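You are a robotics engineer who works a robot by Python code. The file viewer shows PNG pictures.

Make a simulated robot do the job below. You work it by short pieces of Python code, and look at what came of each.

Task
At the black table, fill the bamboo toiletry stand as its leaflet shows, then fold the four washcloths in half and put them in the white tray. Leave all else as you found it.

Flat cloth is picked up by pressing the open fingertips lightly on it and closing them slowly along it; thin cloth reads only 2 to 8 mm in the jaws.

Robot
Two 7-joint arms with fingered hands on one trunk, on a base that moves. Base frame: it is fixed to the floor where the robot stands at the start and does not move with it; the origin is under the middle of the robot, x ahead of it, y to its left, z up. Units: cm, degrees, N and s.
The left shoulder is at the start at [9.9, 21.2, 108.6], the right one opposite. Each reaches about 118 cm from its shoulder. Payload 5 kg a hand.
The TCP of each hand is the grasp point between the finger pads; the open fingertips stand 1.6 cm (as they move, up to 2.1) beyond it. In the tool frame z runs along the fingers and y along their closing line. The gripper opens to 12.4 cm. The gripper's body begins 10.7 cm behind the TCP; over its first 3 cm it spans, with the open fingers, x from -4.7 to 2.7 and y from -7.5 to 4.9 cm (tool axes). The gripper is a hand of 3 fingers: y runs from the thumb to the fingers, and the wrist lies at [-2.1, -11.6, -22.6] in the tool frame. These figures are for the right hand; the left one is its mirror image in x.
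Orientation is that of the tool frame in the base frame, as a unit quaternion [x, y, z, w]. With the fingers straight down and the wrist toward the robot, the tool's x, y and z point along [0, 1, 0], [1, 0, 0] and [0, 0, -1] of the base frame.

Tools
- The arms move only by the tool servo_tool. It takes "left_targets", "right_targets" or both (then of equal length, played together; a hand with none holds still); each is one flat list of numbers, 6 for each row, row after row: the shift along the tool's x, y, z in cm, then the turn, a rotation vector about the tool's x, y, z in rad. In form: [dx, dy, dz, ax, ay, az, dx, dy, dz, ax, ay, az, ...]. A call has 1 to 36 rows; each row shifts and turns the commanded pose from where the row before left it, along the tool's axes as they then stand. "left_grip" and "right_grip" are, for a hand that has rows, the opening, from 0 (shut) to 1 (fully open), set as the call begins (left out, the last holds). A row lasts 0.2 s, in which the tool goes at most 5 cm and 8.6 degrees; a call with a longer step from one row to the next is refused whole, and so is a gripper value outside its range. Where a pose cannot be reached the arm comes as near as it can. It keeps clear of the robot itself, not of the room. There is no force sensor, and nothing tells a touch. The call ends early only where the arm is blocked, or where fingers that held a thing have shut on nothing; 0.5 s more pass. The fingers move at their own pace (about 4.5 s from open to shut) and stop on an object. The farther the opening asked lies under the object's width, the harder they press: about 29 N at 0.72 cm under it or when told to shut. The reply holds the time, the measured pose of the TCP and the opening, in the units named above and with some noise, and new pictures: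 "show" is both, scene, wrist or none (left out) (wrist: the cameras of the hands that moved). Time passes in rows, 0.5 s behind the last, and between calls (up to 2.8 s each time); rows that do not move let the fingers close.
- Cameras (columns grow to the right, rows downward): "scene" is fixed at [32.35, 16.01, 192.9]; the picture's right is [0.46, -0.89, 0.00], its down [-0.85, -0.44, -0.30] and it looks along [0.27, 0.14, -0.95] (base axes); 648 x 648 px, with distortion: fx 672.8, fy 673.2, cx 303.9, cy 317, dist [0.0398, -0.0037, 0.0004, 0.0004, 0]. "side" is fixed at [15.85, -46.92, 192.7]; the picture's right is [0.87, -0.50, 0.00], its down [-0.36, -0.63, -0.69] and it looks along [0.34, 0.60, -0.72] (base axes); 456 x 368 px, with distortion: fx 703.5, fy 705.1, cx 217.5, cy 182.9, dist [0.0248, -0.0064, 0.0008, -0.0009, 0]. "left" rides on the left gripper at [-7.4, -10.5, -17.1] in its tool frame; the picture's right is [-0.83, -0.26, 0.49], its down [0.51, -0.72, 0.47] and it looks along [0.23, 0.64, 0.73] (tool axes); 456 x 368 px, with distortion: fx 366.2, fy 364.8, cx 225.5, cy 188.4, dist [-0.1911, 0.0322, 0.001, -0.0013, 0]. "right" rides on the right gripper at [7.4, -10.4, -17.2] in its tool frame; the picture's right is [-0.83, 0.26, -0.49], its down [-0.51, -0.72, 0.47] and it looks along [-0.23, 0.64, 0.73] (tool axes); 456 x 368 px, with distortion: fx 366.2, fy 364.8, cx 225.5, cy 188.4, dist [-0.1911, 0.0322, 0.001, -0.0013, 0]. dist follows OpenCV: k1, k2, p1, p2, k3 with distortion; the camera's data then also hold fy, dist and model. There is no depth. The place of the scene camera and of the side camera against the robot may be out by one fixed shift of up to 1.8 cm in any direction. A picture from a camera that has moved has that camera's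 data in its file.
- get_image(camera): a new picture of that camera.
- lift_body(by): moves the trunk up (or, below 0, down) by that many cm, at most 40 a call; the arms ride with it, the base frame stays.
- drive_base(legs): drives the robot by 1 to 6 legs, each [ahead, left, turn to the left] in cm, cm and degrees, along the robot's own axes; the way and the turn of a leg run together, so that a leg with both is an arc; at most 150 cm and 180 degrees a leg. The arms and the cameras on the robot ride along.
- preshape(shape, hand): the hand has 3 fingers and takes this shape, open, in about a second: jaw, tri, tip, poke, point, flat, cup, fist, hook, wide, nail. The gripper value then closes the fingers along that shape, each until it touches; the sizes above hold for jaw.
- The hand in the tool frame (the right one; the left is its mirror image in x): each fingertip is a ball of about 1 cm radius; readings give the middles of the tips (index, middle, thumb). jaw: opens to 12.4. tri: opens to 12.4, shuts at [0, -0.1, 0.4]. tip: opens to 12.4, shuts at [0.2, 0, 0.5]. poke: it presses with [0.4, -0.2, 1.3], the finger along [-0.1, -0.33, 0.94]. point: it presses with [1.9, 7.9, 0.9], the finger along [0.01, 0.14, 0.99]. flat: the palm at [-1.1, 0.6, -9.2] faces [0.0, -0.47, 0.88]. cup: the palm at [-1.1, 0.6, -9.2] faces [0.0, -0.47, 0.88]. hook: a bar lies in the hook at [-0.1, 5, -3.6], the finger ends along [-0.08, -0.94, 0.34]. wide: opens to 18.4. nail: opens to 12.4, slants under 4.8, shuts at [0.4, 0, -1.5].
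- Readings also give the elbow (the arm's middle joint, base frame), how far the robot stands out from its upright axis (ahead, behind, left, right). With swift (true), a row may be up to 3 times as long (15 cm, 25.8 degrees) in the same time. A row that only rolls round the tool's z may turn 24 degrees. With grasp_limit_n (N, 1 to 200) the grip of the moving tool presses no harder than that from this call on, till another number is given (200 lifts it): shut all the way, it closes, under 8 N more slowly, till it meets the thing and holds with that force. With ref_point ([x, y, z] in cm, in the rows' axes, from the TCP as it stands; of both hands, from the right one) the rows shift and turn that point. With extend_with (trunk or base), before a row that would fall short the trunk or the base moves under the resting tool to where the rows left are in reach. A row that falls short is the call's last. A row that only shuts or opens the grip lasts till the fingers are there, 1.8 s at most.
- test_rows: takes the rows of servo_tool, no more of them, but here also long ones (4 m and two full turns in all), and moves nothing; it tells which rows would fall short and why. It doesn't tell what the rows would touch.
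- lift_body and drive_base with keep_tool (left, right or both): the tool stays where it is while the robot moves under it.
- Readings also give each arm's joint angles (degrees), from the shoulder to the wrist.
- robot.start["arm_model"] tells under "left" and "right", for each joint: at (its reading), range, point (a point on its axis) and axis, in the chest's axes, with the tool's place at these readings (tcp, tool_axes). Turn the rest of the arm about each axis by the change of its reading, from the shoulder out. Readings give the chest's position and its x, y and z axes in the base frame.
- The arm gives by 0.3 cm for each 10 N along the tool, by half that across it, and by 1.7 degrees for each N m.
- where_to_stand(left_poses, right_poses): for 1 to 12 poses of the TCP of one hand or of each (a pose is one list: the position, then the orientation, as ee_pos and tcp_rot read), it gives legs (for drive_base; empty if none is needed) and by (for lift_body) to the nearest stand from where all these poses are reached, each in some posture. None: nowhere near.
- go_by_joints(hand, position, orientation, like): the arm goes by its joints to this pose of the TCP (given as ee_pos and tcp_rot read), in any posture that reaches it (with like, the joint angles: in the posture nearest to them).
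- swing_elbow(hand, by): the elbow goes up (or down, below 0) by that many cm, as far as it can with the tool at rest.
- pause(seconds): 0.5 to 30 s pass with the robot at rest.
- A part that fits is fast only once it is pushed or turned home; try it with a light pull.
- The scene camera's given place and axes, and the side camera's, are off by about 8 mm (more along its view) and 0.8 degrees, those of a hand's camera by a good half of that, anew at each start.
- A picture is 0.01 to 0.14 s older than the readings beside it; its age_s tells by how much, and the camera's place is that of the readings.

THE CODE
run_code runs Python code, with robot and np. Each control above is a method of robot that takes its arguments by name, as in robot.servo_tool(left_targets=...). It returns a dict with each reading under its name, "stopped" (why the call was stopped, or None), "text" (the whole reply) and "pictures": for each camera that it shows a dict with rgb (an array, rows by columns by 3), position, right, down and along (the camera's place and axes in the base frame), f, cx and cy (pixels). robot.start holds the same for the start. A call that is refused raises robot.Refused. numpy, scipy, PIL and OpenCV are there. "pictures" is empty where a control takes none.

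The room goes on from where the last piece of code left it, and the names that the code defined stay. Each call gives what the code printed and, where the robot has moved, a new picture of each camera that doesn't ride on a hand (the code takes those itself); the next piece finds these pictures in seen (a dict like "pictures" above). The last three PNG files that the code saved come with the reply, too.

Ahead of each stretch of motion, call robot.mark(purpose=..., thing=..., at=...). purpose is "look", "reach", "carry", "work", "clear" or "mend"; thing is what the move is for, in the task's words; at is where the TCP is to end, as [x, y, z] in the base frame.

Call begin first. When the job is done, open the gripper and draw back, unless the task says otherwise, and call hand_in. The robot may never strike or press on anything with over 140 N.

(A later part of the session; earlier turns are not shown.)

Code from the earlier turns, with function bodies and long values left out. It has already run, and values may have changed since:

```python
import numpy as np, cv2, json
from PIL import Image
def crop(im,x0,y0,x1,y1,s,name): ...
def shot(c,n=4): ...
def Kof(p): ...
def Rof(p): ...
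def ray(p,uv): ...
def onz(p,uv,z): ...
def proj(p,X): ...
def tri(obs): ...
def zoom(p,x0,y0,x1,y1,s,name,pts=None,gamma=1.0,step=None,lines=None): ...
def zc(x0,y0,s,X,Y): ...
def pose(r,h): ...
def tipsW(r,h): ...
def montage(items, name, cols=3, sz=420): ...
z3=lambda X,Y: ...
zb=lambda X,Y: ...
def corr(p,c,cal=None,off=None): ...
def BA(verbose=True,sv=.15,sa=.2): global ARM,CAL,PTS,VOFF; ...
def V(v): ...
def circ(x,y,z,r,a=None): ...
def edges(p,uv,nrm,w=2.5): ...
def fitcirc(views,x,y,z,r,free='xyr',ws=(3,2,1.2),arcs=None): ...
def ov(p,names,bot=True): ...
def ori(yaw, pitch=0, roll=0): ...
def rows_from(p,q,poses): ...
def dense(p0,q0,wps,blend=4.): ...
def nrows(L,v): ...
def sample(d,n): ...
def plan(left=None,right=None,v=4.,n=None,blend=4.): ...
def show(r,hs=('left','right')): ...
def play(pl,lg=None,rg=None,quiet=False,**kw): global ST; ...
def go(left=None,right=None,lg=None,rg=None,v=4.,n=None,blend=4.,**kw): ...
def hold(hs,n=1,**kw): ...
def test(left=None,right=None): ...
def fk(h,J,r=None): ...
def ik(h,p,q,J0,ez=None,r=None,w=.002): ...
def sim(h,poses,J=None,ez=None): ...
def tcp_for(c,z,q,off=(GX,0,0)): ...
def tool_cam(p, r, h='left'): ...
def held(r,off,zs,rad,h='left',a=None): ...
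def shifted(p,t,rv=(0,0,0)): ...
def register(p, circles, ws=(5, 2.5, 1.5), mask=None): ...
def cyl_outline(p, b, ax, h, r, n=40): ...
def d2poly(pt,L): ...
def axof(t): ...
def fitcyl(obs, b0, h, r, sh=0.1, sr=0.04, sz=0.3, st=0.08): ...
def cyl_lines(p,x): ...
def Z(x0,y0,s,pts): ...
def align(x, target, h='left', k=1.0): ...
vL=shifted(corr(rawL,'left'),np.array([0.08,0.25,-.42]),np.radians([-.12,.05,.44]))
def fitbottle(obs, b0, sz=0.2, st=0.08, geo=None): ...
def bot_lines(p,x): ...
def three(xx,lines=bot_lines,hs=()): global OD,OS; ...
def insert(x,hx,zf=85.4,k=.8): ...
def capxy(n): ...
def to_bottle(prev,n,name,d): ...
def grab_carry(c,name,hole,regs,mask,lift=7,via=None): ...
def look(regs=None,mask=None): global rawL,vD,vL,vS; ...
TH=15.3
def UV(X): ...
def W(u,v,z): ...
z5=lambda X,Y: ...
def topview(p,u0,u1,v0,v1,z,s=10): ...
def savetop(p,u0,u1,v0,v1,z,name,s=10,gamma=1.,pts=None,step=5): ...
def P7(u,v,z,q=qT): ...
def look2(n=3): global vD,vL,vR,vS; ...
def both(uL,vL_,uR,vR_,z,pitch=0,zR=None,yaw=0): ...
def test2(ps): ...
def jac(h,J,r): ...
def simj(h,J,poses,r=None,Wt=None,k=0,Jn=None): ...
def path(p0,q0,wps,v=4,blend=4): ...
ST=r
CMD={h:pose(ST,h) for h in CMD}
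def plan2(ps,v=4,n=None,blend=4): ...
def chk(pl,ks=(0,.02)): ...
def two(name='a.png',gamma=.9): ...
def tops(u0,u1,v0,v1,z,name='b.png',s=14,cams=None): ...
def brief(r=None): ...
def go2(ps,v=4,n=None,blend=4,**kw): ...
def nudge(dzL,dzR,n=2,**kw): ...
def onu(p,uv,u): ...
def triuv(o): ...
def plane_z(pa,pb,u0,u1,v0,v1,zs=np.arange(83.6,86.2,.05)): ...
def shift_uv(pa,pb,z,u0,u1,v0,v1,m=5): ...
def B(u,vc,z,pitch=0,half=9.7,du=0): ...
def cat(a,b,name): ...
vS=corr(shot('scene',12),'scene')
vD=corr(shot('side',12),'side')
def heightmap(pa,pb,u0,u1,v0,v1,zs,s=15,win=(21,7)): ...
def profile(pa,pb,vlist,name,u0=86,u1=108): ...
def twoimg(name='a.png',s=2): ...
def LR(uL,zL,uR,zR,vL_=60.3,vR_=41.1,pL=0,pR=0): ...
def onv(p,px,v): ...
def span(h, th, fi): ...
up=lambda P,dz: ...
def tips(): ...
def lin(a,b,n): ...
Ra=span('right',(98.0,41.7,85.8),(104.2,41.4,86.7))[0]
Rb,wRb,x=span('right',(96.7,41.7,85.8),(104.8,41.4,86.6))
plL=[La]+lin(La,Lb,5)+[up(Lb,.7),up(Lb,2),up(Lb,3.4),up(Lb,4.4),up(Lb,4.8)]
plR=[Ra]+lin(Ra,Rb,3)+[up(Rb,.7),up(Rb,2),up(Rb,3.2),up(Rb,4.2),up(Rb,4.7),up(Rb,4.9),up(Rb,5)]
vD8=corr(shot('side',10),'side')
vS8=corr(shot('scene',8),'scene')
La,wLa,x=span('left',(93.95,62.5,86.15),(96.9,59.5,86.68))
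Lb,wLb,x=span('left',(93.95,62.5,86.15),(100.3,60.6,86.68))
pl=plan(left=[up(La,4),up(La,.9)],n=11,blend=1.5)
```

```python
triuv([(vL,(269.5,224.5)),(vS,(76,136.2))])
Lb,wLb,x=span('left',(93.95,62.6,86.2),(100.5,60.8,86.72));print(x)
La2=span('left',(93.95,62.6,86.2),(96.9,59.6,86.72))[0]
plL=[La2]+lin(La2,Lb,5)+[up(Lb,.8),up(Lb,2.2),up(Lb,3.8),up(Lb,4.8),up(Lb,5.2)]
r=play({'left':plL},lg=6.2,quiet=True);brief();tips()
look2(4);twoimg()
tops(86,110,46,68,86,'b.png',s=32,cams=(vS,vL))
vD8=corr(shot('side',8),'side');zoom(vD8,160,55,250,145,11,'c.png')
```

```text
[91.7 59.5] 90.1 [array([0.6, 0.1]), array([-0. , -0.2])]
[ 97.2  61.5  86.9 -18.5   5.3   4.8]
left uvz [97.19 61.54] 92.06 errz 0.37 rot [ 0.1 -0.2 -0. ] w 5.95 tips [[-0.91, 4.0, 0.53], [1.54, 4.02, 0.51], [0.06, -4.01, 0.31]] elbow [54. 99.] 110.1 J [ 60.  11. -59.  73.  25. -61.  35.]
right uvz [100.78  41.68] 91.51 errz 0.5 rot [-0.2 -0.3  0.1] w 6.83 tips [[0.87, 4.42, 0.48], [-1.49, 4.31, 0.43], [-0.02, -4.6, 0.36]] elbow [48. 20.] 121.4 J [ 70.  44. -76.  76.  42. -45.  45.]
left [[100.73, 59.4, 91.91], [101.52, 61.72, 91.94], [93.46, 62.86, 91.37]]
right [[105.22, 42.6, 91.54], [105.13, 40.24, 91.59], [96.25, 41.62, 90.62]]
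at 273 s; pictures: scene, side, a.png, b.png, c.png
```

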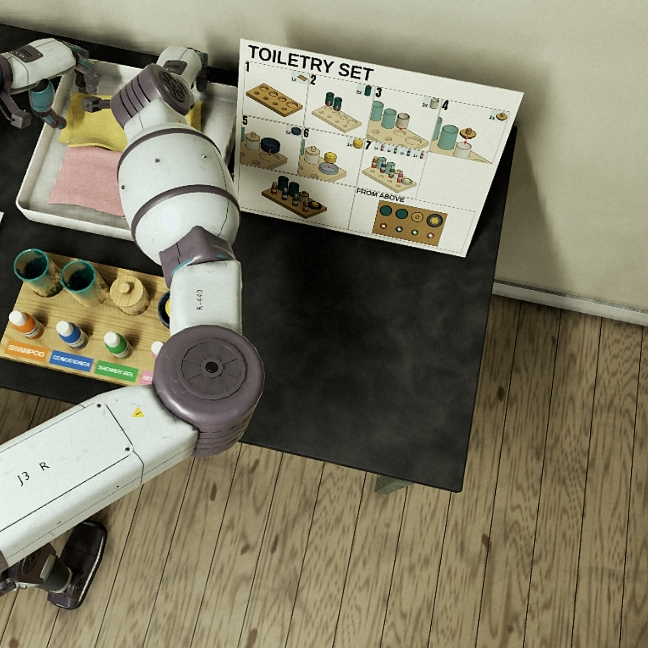

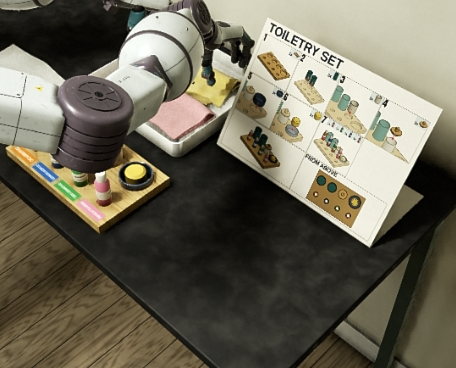

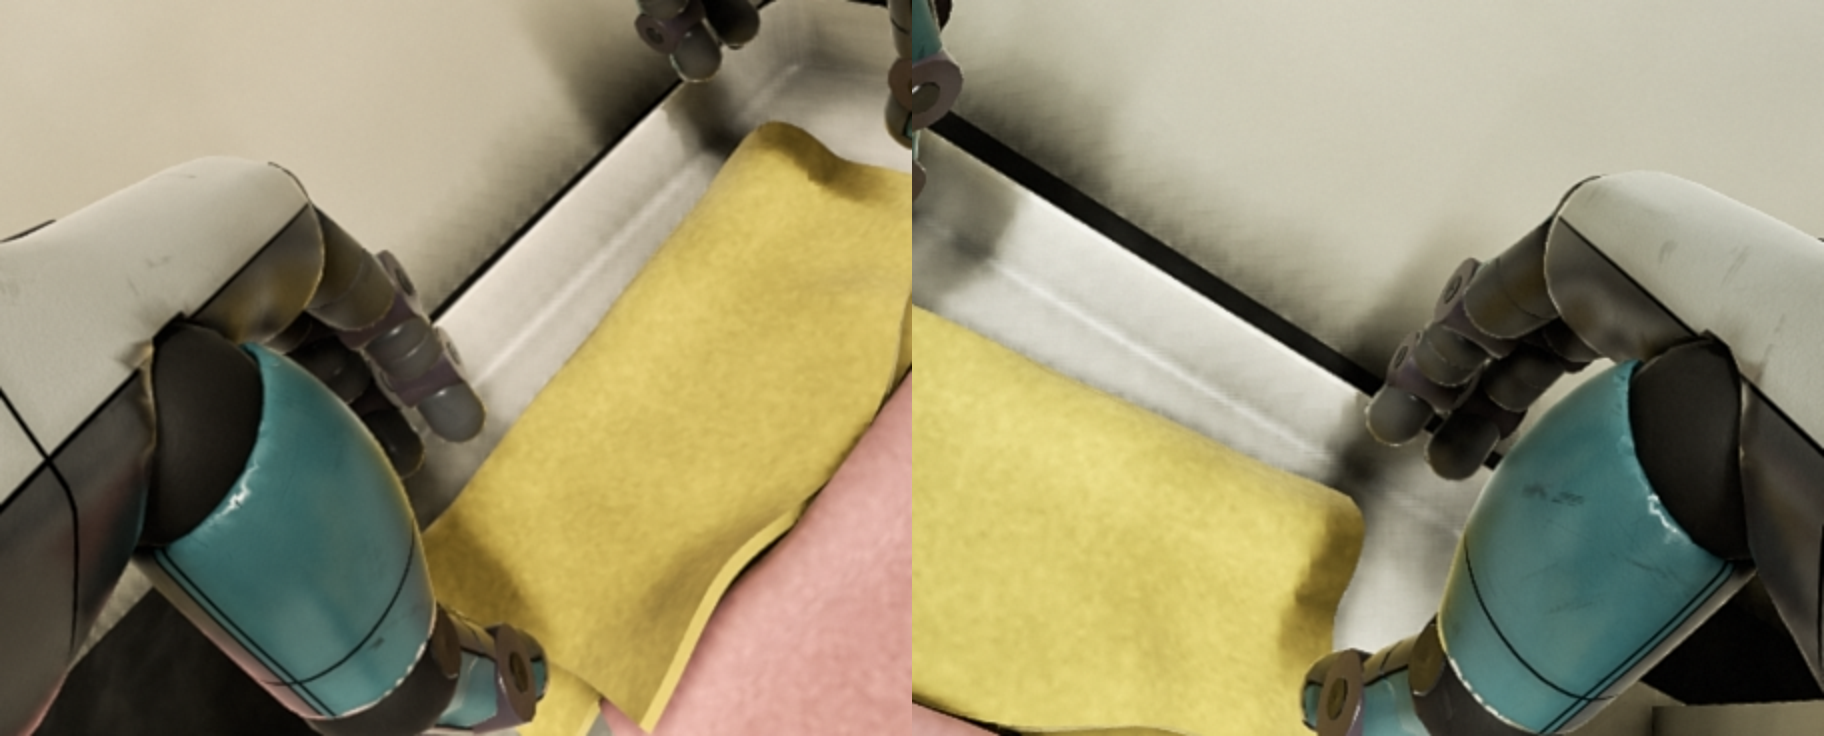

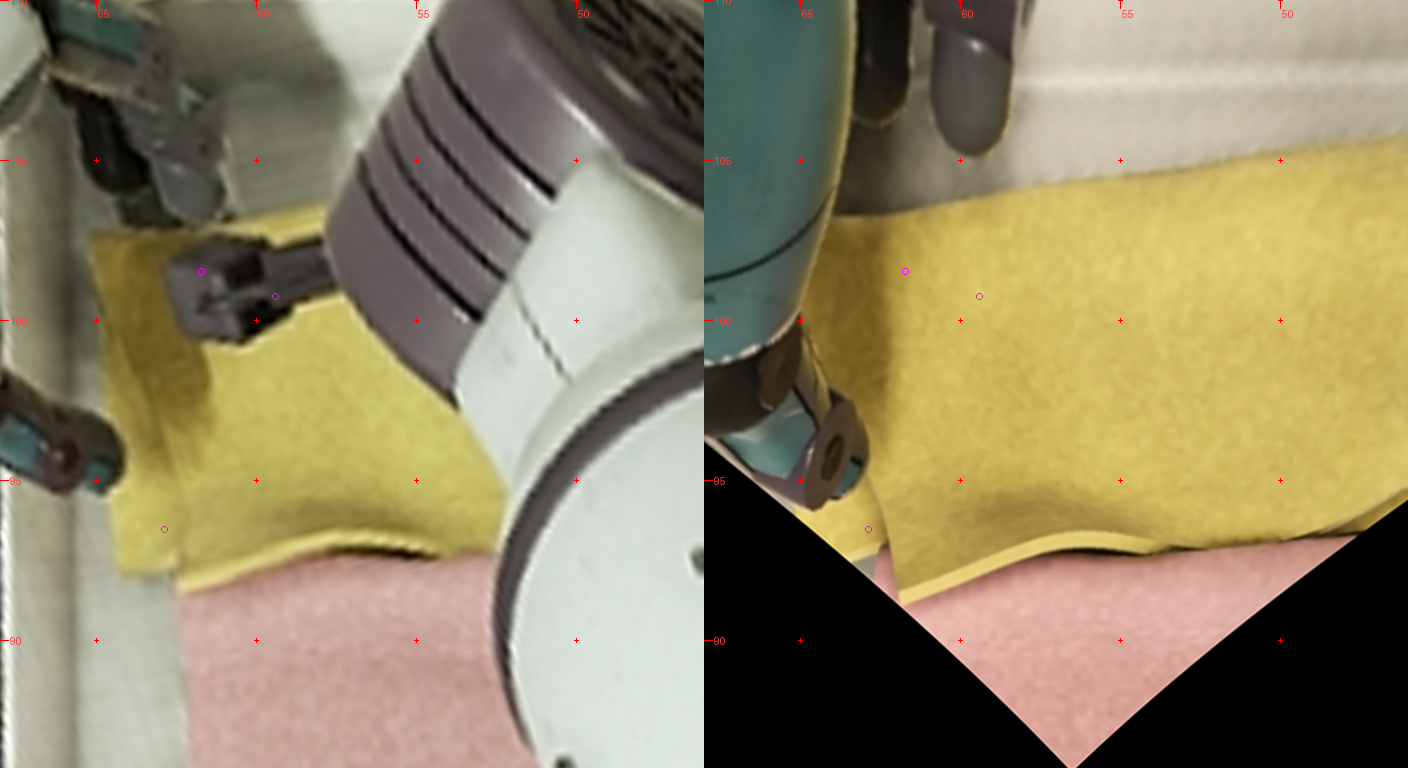

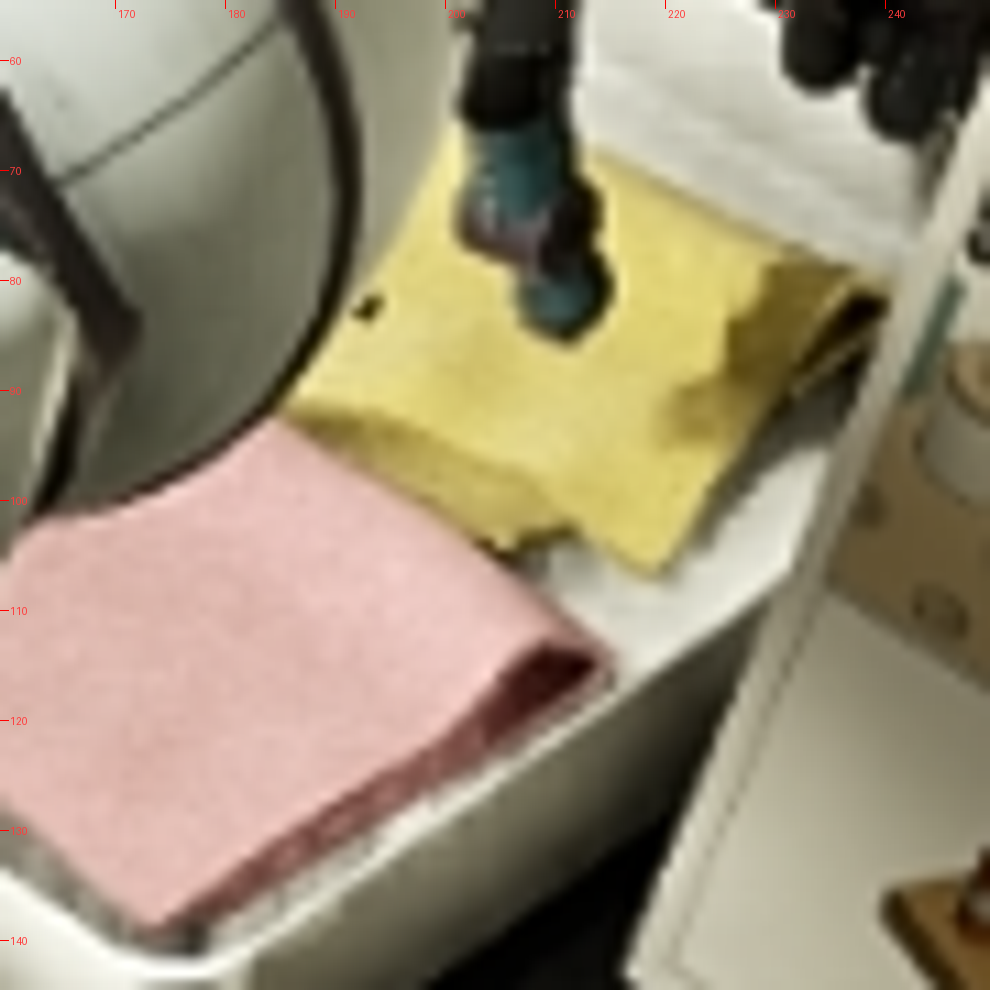

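```python
vD8=corr(shot('side',10),'side')
savetop(vD8,86,110,32,56,85.5,'a.png',s=36,step=2,pts=UV(tipsW(ST,'right')))
print('T left');triuv([(vL,(322.5,366)),(vS,tuple(proj(vS,W(91.5,62.4,86)[None])[0]))])
for nm,px in(('B right',(205,104.3)),('T right',(218.6,106.6))):
    X=onz(vD8,px,85.5);print(nm,UV(X).round(1))
savetop(vR,88,110,32,60,85.0,'b.png',s=32,step=2,pts=UV(tipsW(ST,'right')))
savetop(vL,88,110,36,68,86.0,'c.png',s=30,step=2)
```

```text
T left
Traceback (most recent call last):
  File "code123", line 3, in <module>
    print('T left');triuv([(vL,(322.5,366)),(vS,tuple(proj(vS,W(91.5,62.4,86)[None])[0]))])
                                                ~~~~~^^^^^^^^^^^^^^^^^^^^^^^^^^^^^^^^^^^
TypeError: 'numpy.float64' object is not iterable
at 273 s; pictures: a.png
```

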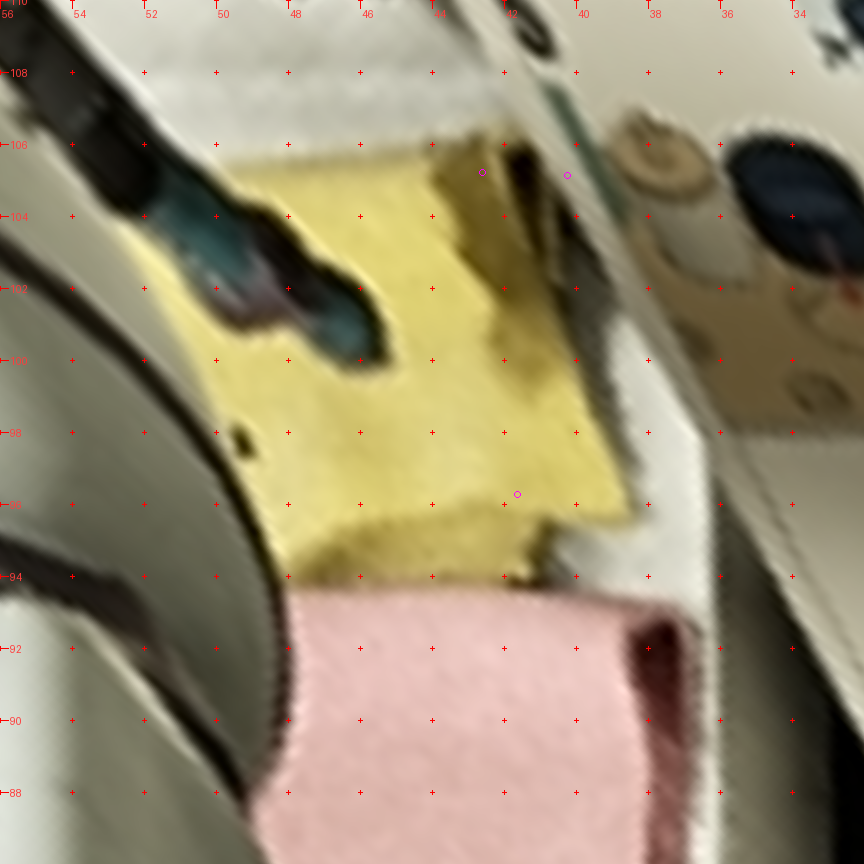

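```python
robot.mark(purpose='mend',thing='yellow washcloth',at=list(W(96,49,87.5).round(1)))
Ra,wRa,x=span('right',(94.65,42.7,85.35),(102.5,42.33,87.45));print(x)
Rb=span('right',(94.65,40.6,85.35),(102.5,40.23,87.45))[0]
La,wLa,x=span('left',(88.9,57.3,88.45),(95.7,57.67,86.75));print(x)
plR=plan(right=[up(Ra,2.5),Ra],n=8,blend=1)['right']+lin(Ra,Rb,4)
plL=plan(left=[up(La,4.5),up(La,2.0)],n=12,blend=1.5)['left']
pl={'left':plL,'right':plR};ok=chk(pl,ks=(.02,))
if ok:
    r=play(pl,lg=wLa,rg=wRa,quiet=True);brief();tips()
    look2(4);twoimg()
    tops(86,110,46,68,86,'b.png',s=32,cams=(vS,vL))
    vD8=corr(shot('side',8),'side');zoom(vD8,160,55,250,145,11,'c.png')
```

```text
[98.5 42.7 86.8 -0.  15.8  6.1]
[ 92.4  57.3  88.   -0.  -13.1   5. ]
12 every row is in reach
left 
left 0.02 end J [ 59.  -2. -51.  62.  21. -82.  45.] err 0.0 end elbow [54. 89.] 110.0 lowest [54. 89.] 110.0
right 0.02 end J [ 53.  45. -61.  80.  22. -39.  52.] err 0.0 end elbow [42. 20.] 114.0 lowest [42. 20.] 114.0
left uvz [92.45 57.25] 89.98 errz 0.38 rot [ 0.  -0.1 -0.1] w 4.97 tips [[-0.81, 3.49, 0.53], [1.64, 3.48, 0.55], [-0.02, -3.54, 0.31]] elbow [55. 91.] 111.38 J [ 62.   0. -56.  63.  25. -81.  48.]
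right uvz [98.56 40.73] 87.21 errz 1.01 rot [0.2 0.1 0.1] w 6.12 tips [[0.84, 3.97, 0.49], [-1.5, 4.04, 0.53], [-0.1, -4.11, 0.32]] elbow [44. 18.] 117.69 J [ 61.  47. -73.  81.  22. -37.  60.]
left [[95.73, 56.44, 88.68], [95.72, 58.89, 88.66], [88.94, 57.24, 90.48]]
right [[102.51, 41.57, 87.82], [102.59, 39.23, 87.79], [94.69, 40.63, 85.79]]
at 277 s; pictures: scene, side, a.png, b.png, c.png
```

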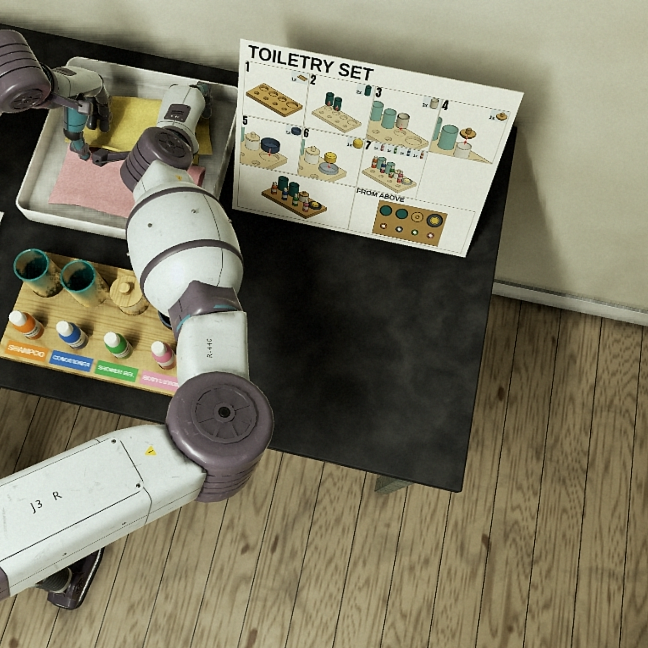

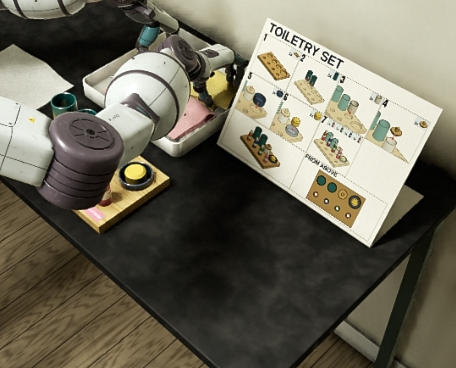

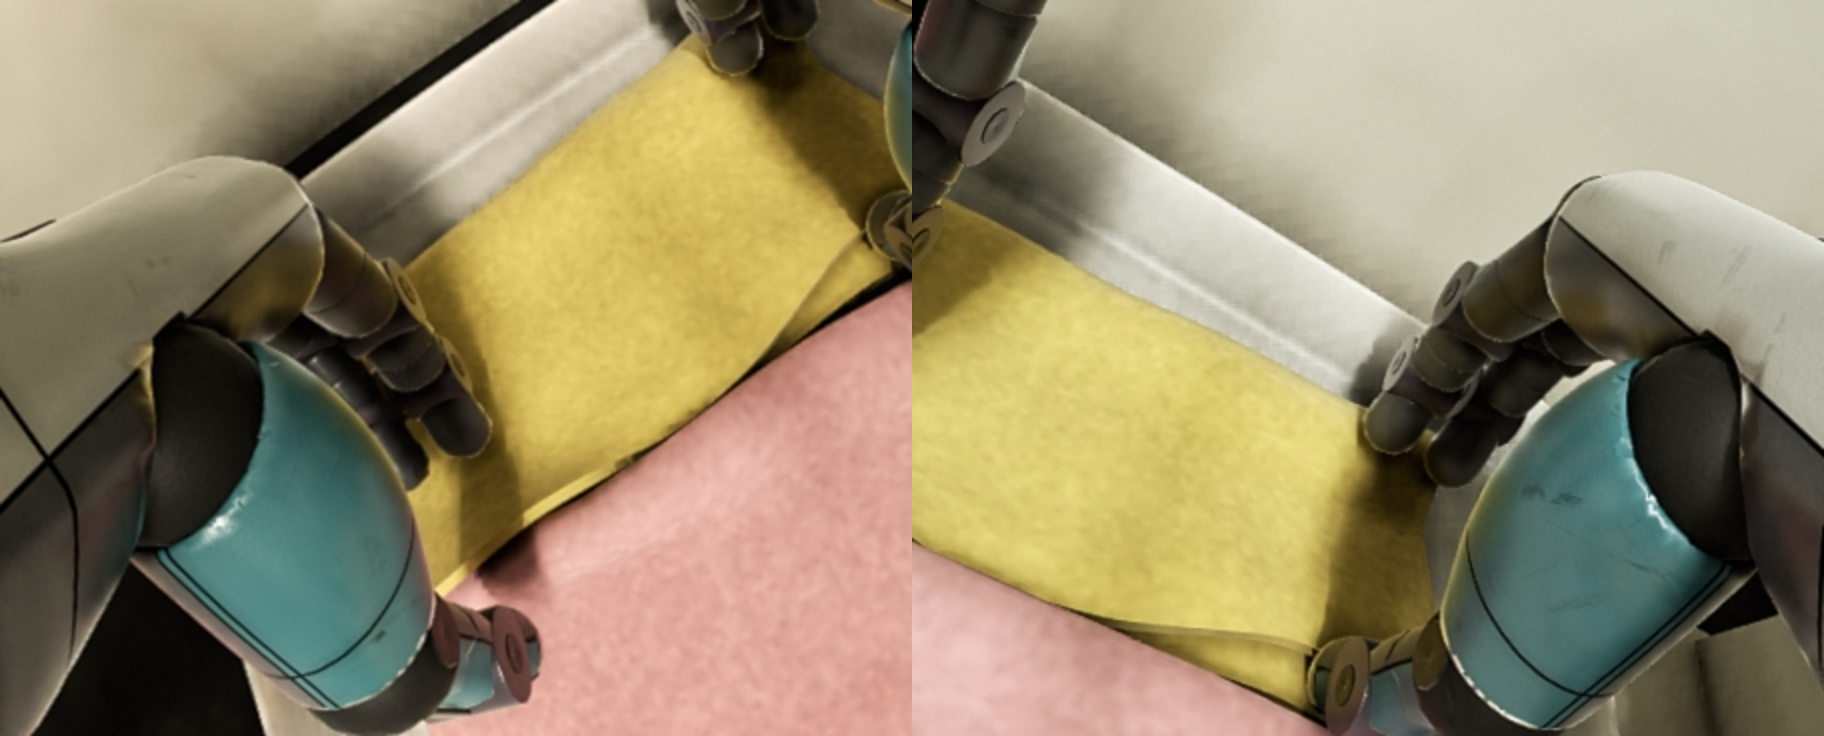

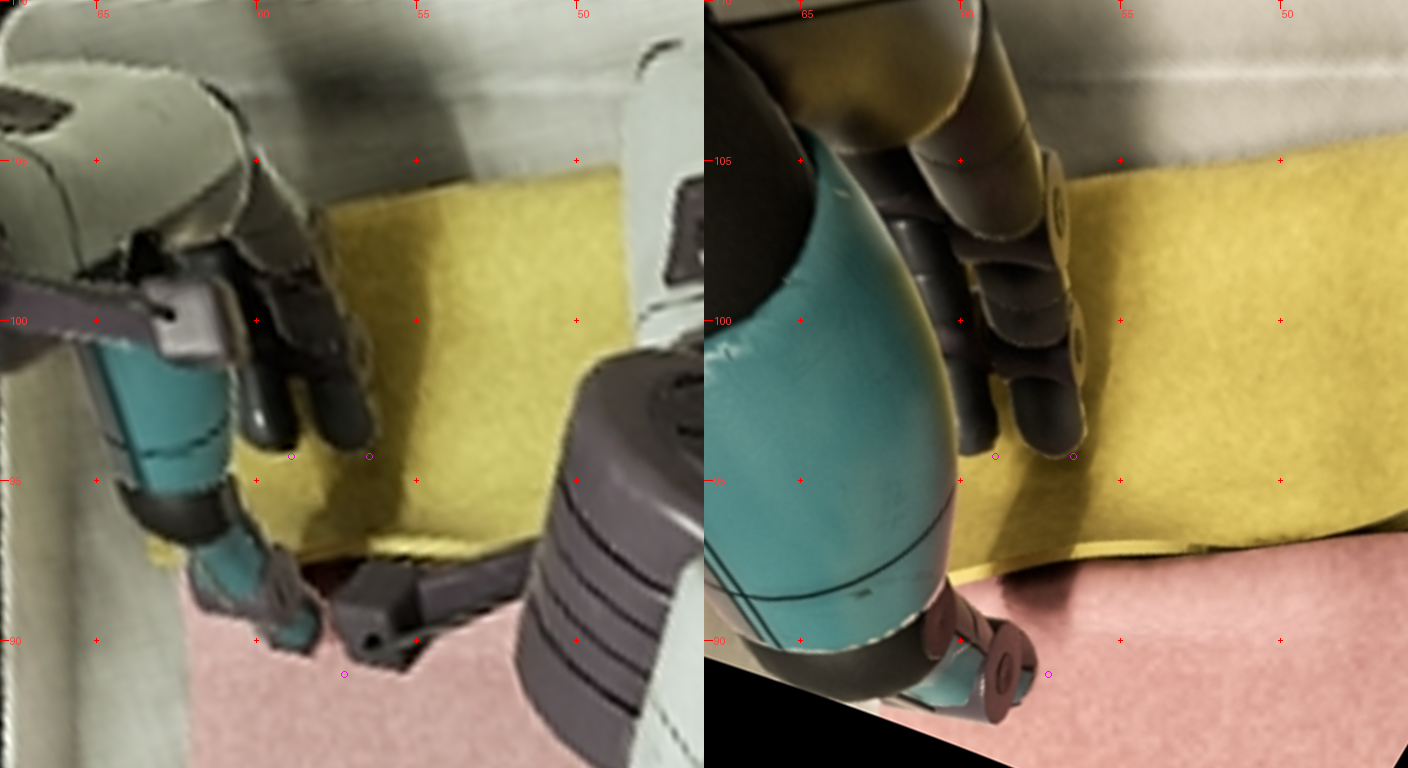

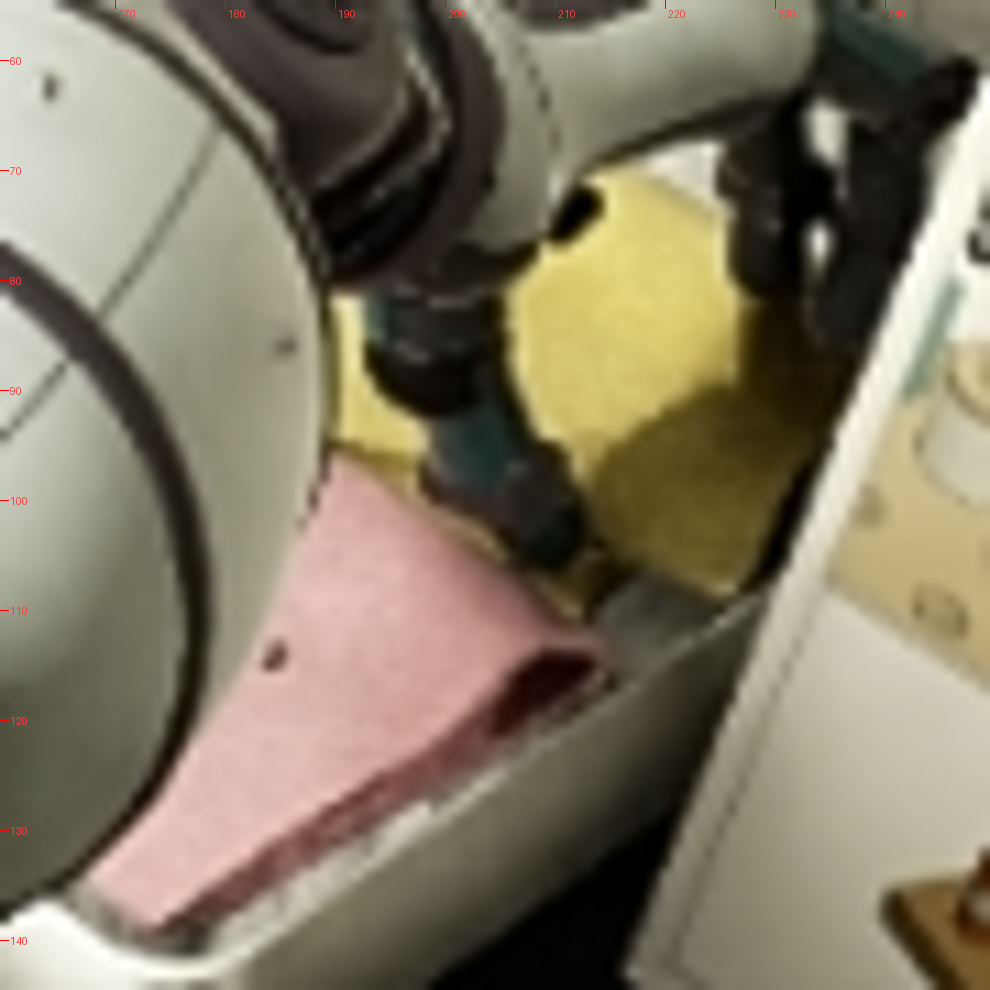

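```python
La=span('left',(88.9,57.3,88.4),(95.7,57.67,86.7))[0]
Lb=span('left',(89.9,59.8,88.4),(96.7,60.17,86.7))[0]
Lc=(W(97,60,92.5),ori(TH,-3));Rc=(W(98,40.8,91.8),ori(TH,8))
plL=[up(La,1),up(La,.2),La]+lin(La,Lb,5)+[up(Lb,.7)]
sv=CMD['left'];CMD['left']=plL[-1];plL+=plan(left=[up(Lb,2.5),Lc],n=5,blend=1)['left'];CMD['left']=sv
plR=[CMD['right']]*9+plan(right=[up(CMD['right'],2.5),Rc],n=5,blend=1)['right']
r=play({'left':plL,'right':plR},quiet=True);brief();tips()
look2(4);twoimg()
tops(86,110,46,68,86,'b.png',s=32,cams=(vS,vL))
vD8=corr(shot('side',8),'side');zoom(vD8,160,55,250,145,11,'c.png')
```

```text
left uvz [96.72 59.84] 92.87 errz 0.37 rot [ 0.1 -0.2 -0.1] w 5.08 tips [[-0.87, 3.4, 0.52], [1.61, 3.38, 0.55], [-0.02, -3.54, 0.31]] elbow [55. 93.] 111.71 J [ 63.   4. -57.  67.  20. -76.  50.]
right uvz [97.99 40.66] 92.3 errz 0.5 rot [ 0.  -0.1 -0.1] w 6.19 tips [[0.84, 3.97, 0.49], [-1.5, 4.04, 0.53], [0.0, -4.2, 0.36]] elbow [45. 17.] 121.82 J [ 69.  49. -76.  83.  39. -45.  50.]
left [[100.09, 58.96, 92.19], [100.07, 61.44, 92.16], [93.17, 59.83, 92.73]]
right [[101.99, 41.49, 92.37], [102.06, 39.15, 92.34], [93.89, 40.67, 91.35]]
at 281 s; pictures: scene, side, a.png, b.png, c.png
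```

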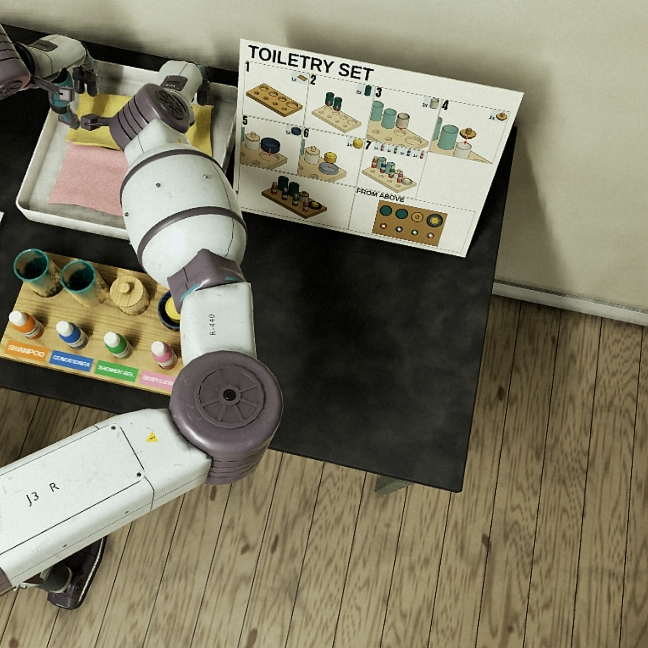

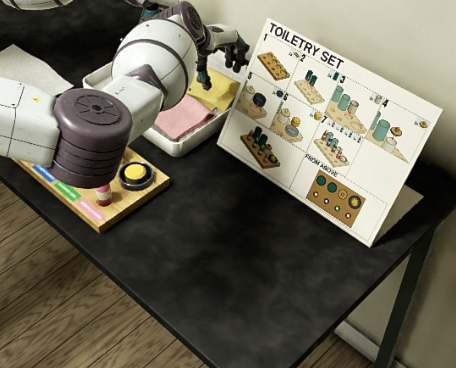

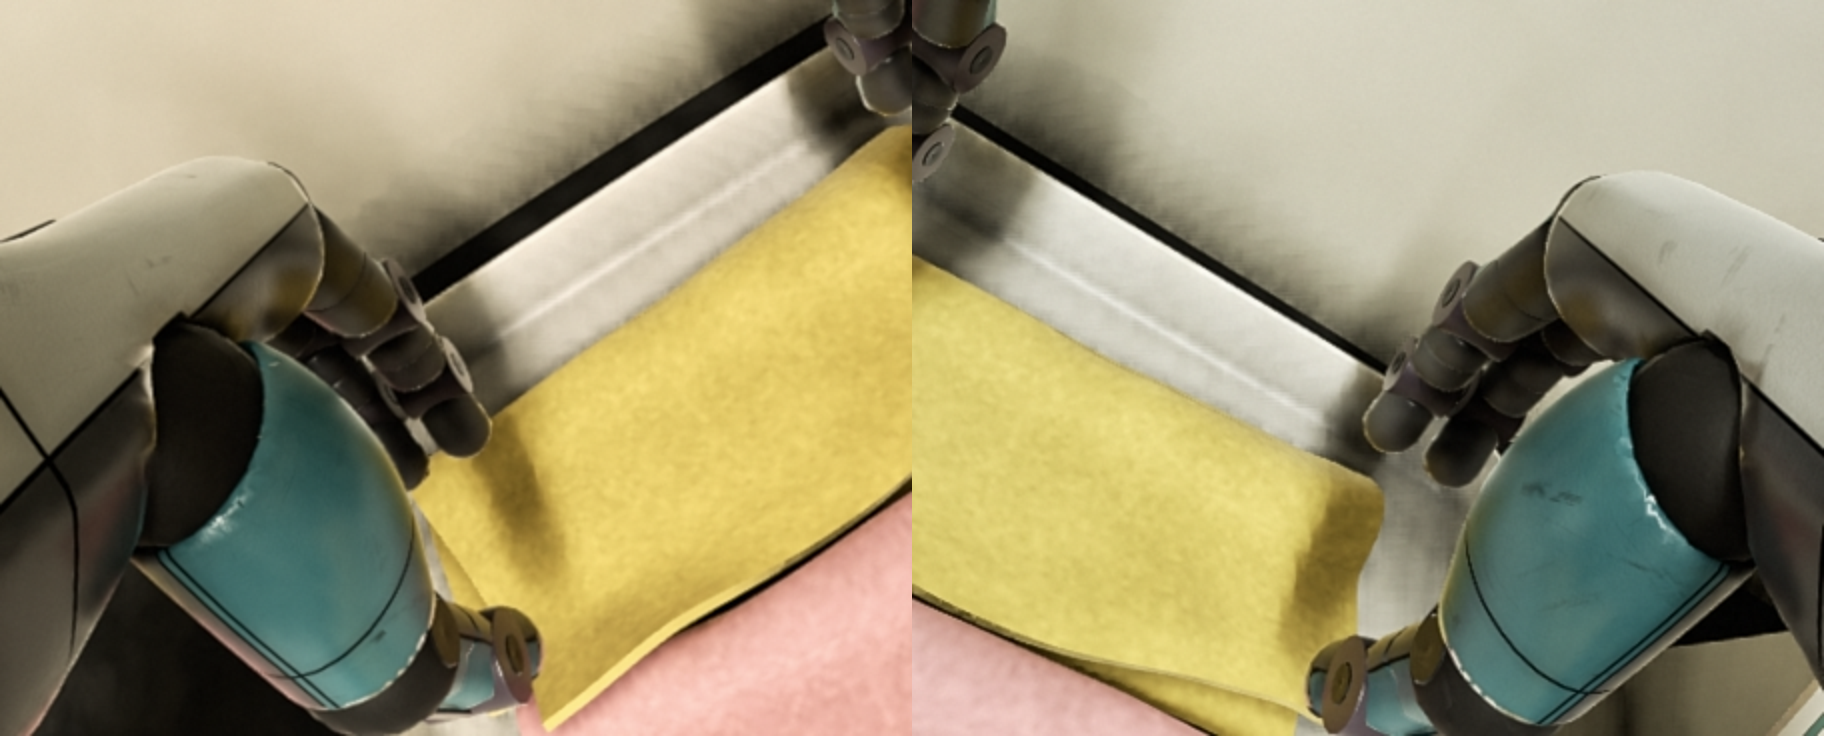

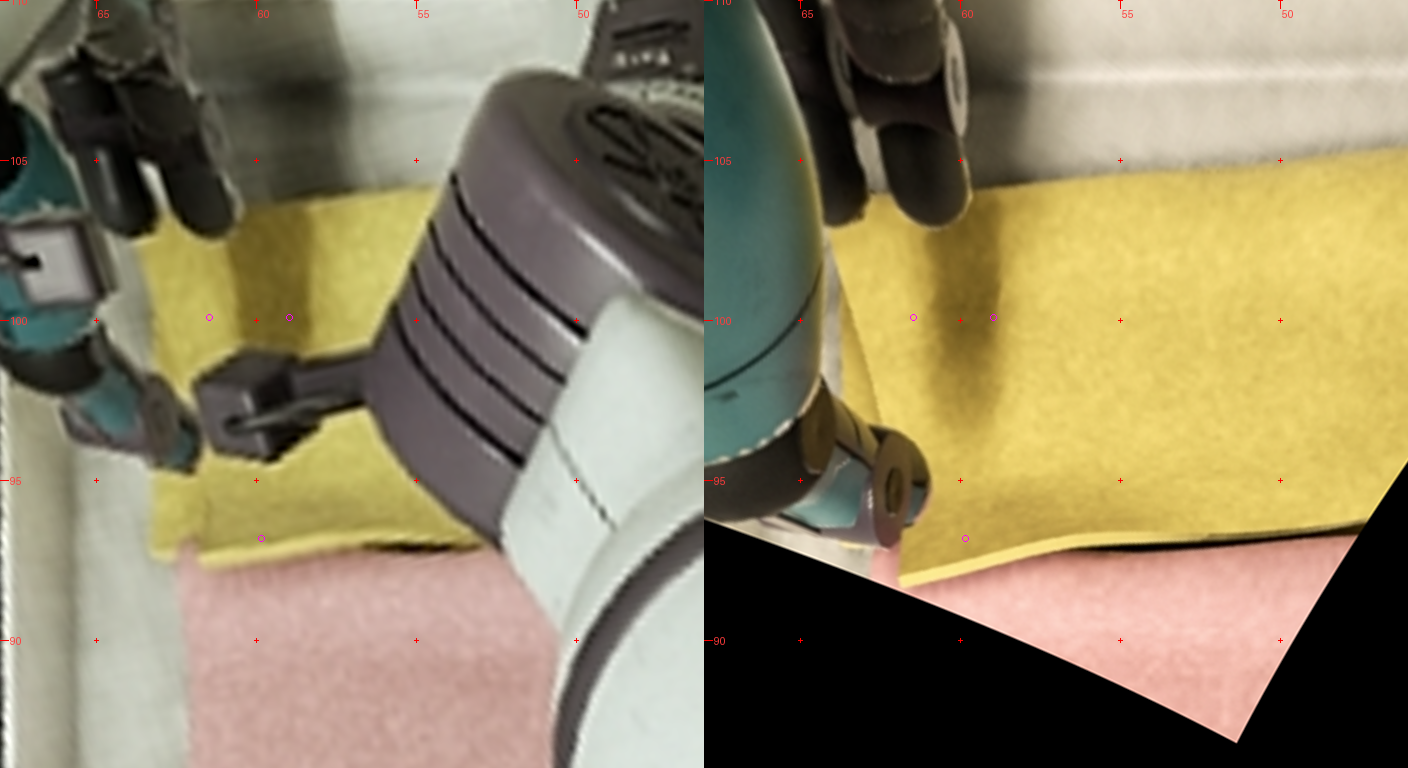

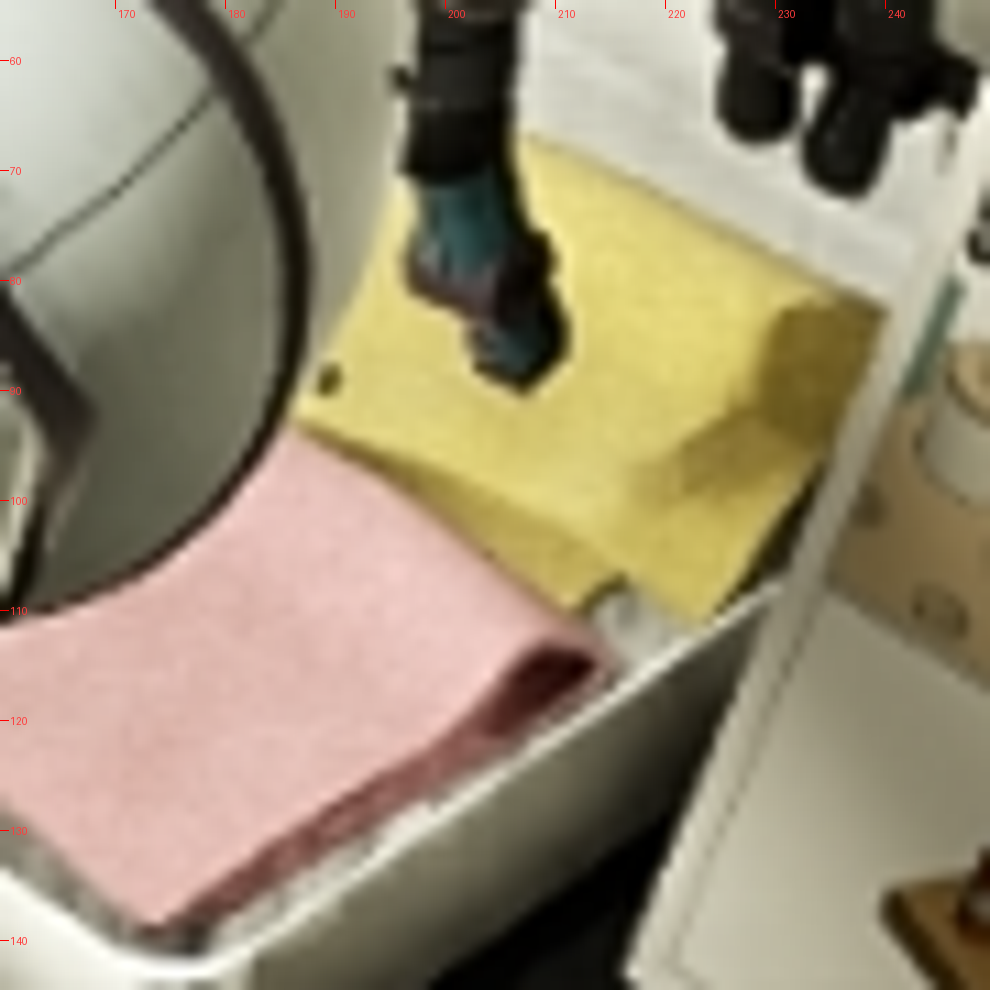

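```python
way=[B(93,55,96.5,2),B(84,74,97,2),B(71,81.2,95,2.5),both(63.9,91.5,64.0,72.0,90.3,2.5,zR=89.3)]
pl=plan2(way,v=4.2,blend=5)
print(chk(pl,ks=(0,.02)))
print([tuple(np.r_[UV(p),p[2]].round(0)) for p,q in pl['right']])
def P7_(P): return list(np.r_[P[0],P[1].as_quat()].round(3))
g=both(64.8,122,63.3,102.5,86,2.5)
print(robot.where_to_stand(left_poses=[P7_(g[0])],right_poses=[P7_(g[1])])['text'][:300])
```

```text
15 every row is in reach
left 
left 0 end J [ 28.  55. -50. 132.  15. -76.  64.] err 0.0 end elbow [ 28. 131.] 111.0 lowest [ 49. 112.] 108.0
left 0.02 end J [ 21.  51. -41. 132.  14. -78.  58.] err 0.0 end elbow [ 25. 129.] 107.0 lowest [ 37. 122.] 106.0
right 0 end J [ 59.  36. -87. 125.  14. -90.  87.] err 0.0 end elbow [47. 26.] 112.0 lowest [47. 26.] 112.0
right 0.02 end J [ 47.  35. -74. 125.   9. -92.  77.] err 0.0 end elbow [42. 27.] 106.0 lowest [42. 27.] 106.0
True
[(np.float64(97.0), np.float64(41.0), np.float64(92.0)), (np.float64(96.0), np.float64(43.0), np.float64(93.0)), (np.float64(93.0), np.float64(46.0), np.float64(95.0)), (np.float64(91.0), np.float64(49.0), np.float64(96.0)), (np.float64(90.0), np.float64(53.0), np.float64(96.0)), (np.float64(88.0), np.float64(56.0), np.float64(96.0)), (np.float64(86.0), np.float64(60.0), np.float64(96.0)), (np.float64(84.0), np.float64(63.0), np.float64(96.0)), (np.float64(81.0), np.float64(66.0), np.float64(96.0)), (np.float64(77.0), np.float64(68.0), np.float64(95.0)), (np.float64(74.0), np.float64(70.0), np.float64(94.0)), (np.float64(70.0), np.float64(71.0), np.float64(93.0)), (np.float64(67.0), np.float64(72.0), np.float64(91.0)), (np.float64(65.0), np.float64(72.0), np.float64(90.0)), (np.float64(64.0), np.float64(72.0), np.float64(89.0))]
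legs: [[7.5, 0.0, 0.0]]
by: 0.0
at 281 s; pictures: scene, side
```

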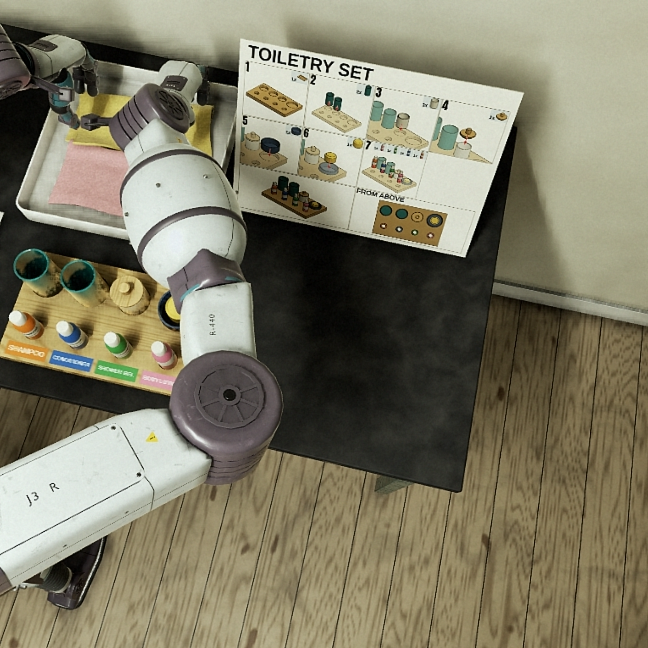

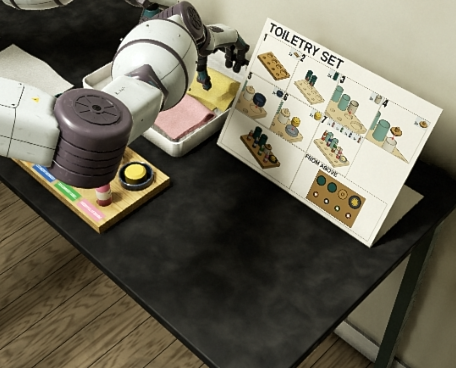

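```python
robot.mark(purpose='reach',thing='white washcloth',at=list(W(64,81.8,86).round(1)))
r=play(pl,lg=6,rg=6,quiet=True);brief();tips()
look2(5);twoimg();hovA=(vL,vR)
savetop(vL,54,82,66,98,85.1,'_1.png',s=26,pts=UV(tipsW(ST,'left')),step=2);savetop(vR,54,82,66,98,84.2,'_2.png',s=26,pts=UV(tipsW(ST,'right')),step=2)
a,b=Image.open('_1.png').copy(),Image.open('_2.png').copy();M=Image.new('RGB',(a.width*2,a.height));M.paste(a,(0,0));M.paste(b,(a.width,0));import os;os.remove('_1.png');os.remove('_2.png');M.save('b.png')
tops(74,110,31,69,86,'c.png',s=18,cams=(vS,vD))
```

```text
left uvz [63.77 91.52] 90.6 errz 0.3 rot [-0.2 -0.1 -0.2] w 5.81 tips [[-0.93, 3.85, 0.46], [1.61, 3.93, 0.54], [0.02, -3.94, 0.34]] elbow [ 28. 131.] 111.12 J [ 29.  56. -50. 132.  15. -76.  64.]
right uvz [64.07 71.92] 89.59 errz 0.29 rot [-0.1 -0.2 -0.2] w 5.95 tips [[0.84, 3.97, 0.49], [-1.48, 3.93, 0.58], [-0.08, -4.1, 0.38]] elbow [47. 26.] 112.39 J [ 59.  36. -87. 126.  14. -90.  88.]
left [[67.63, 90.57, 90.31], [67.72, 93.11, 90.22], [59.85, 91.55, 90.09]]
right [[68.06, 72.75, 89.28], [68.02, 70.43, 89.2], [59.99, 71.86, 89.02]]
at 285 s; pictures: scene, side, a.png, b.png, c.png
```

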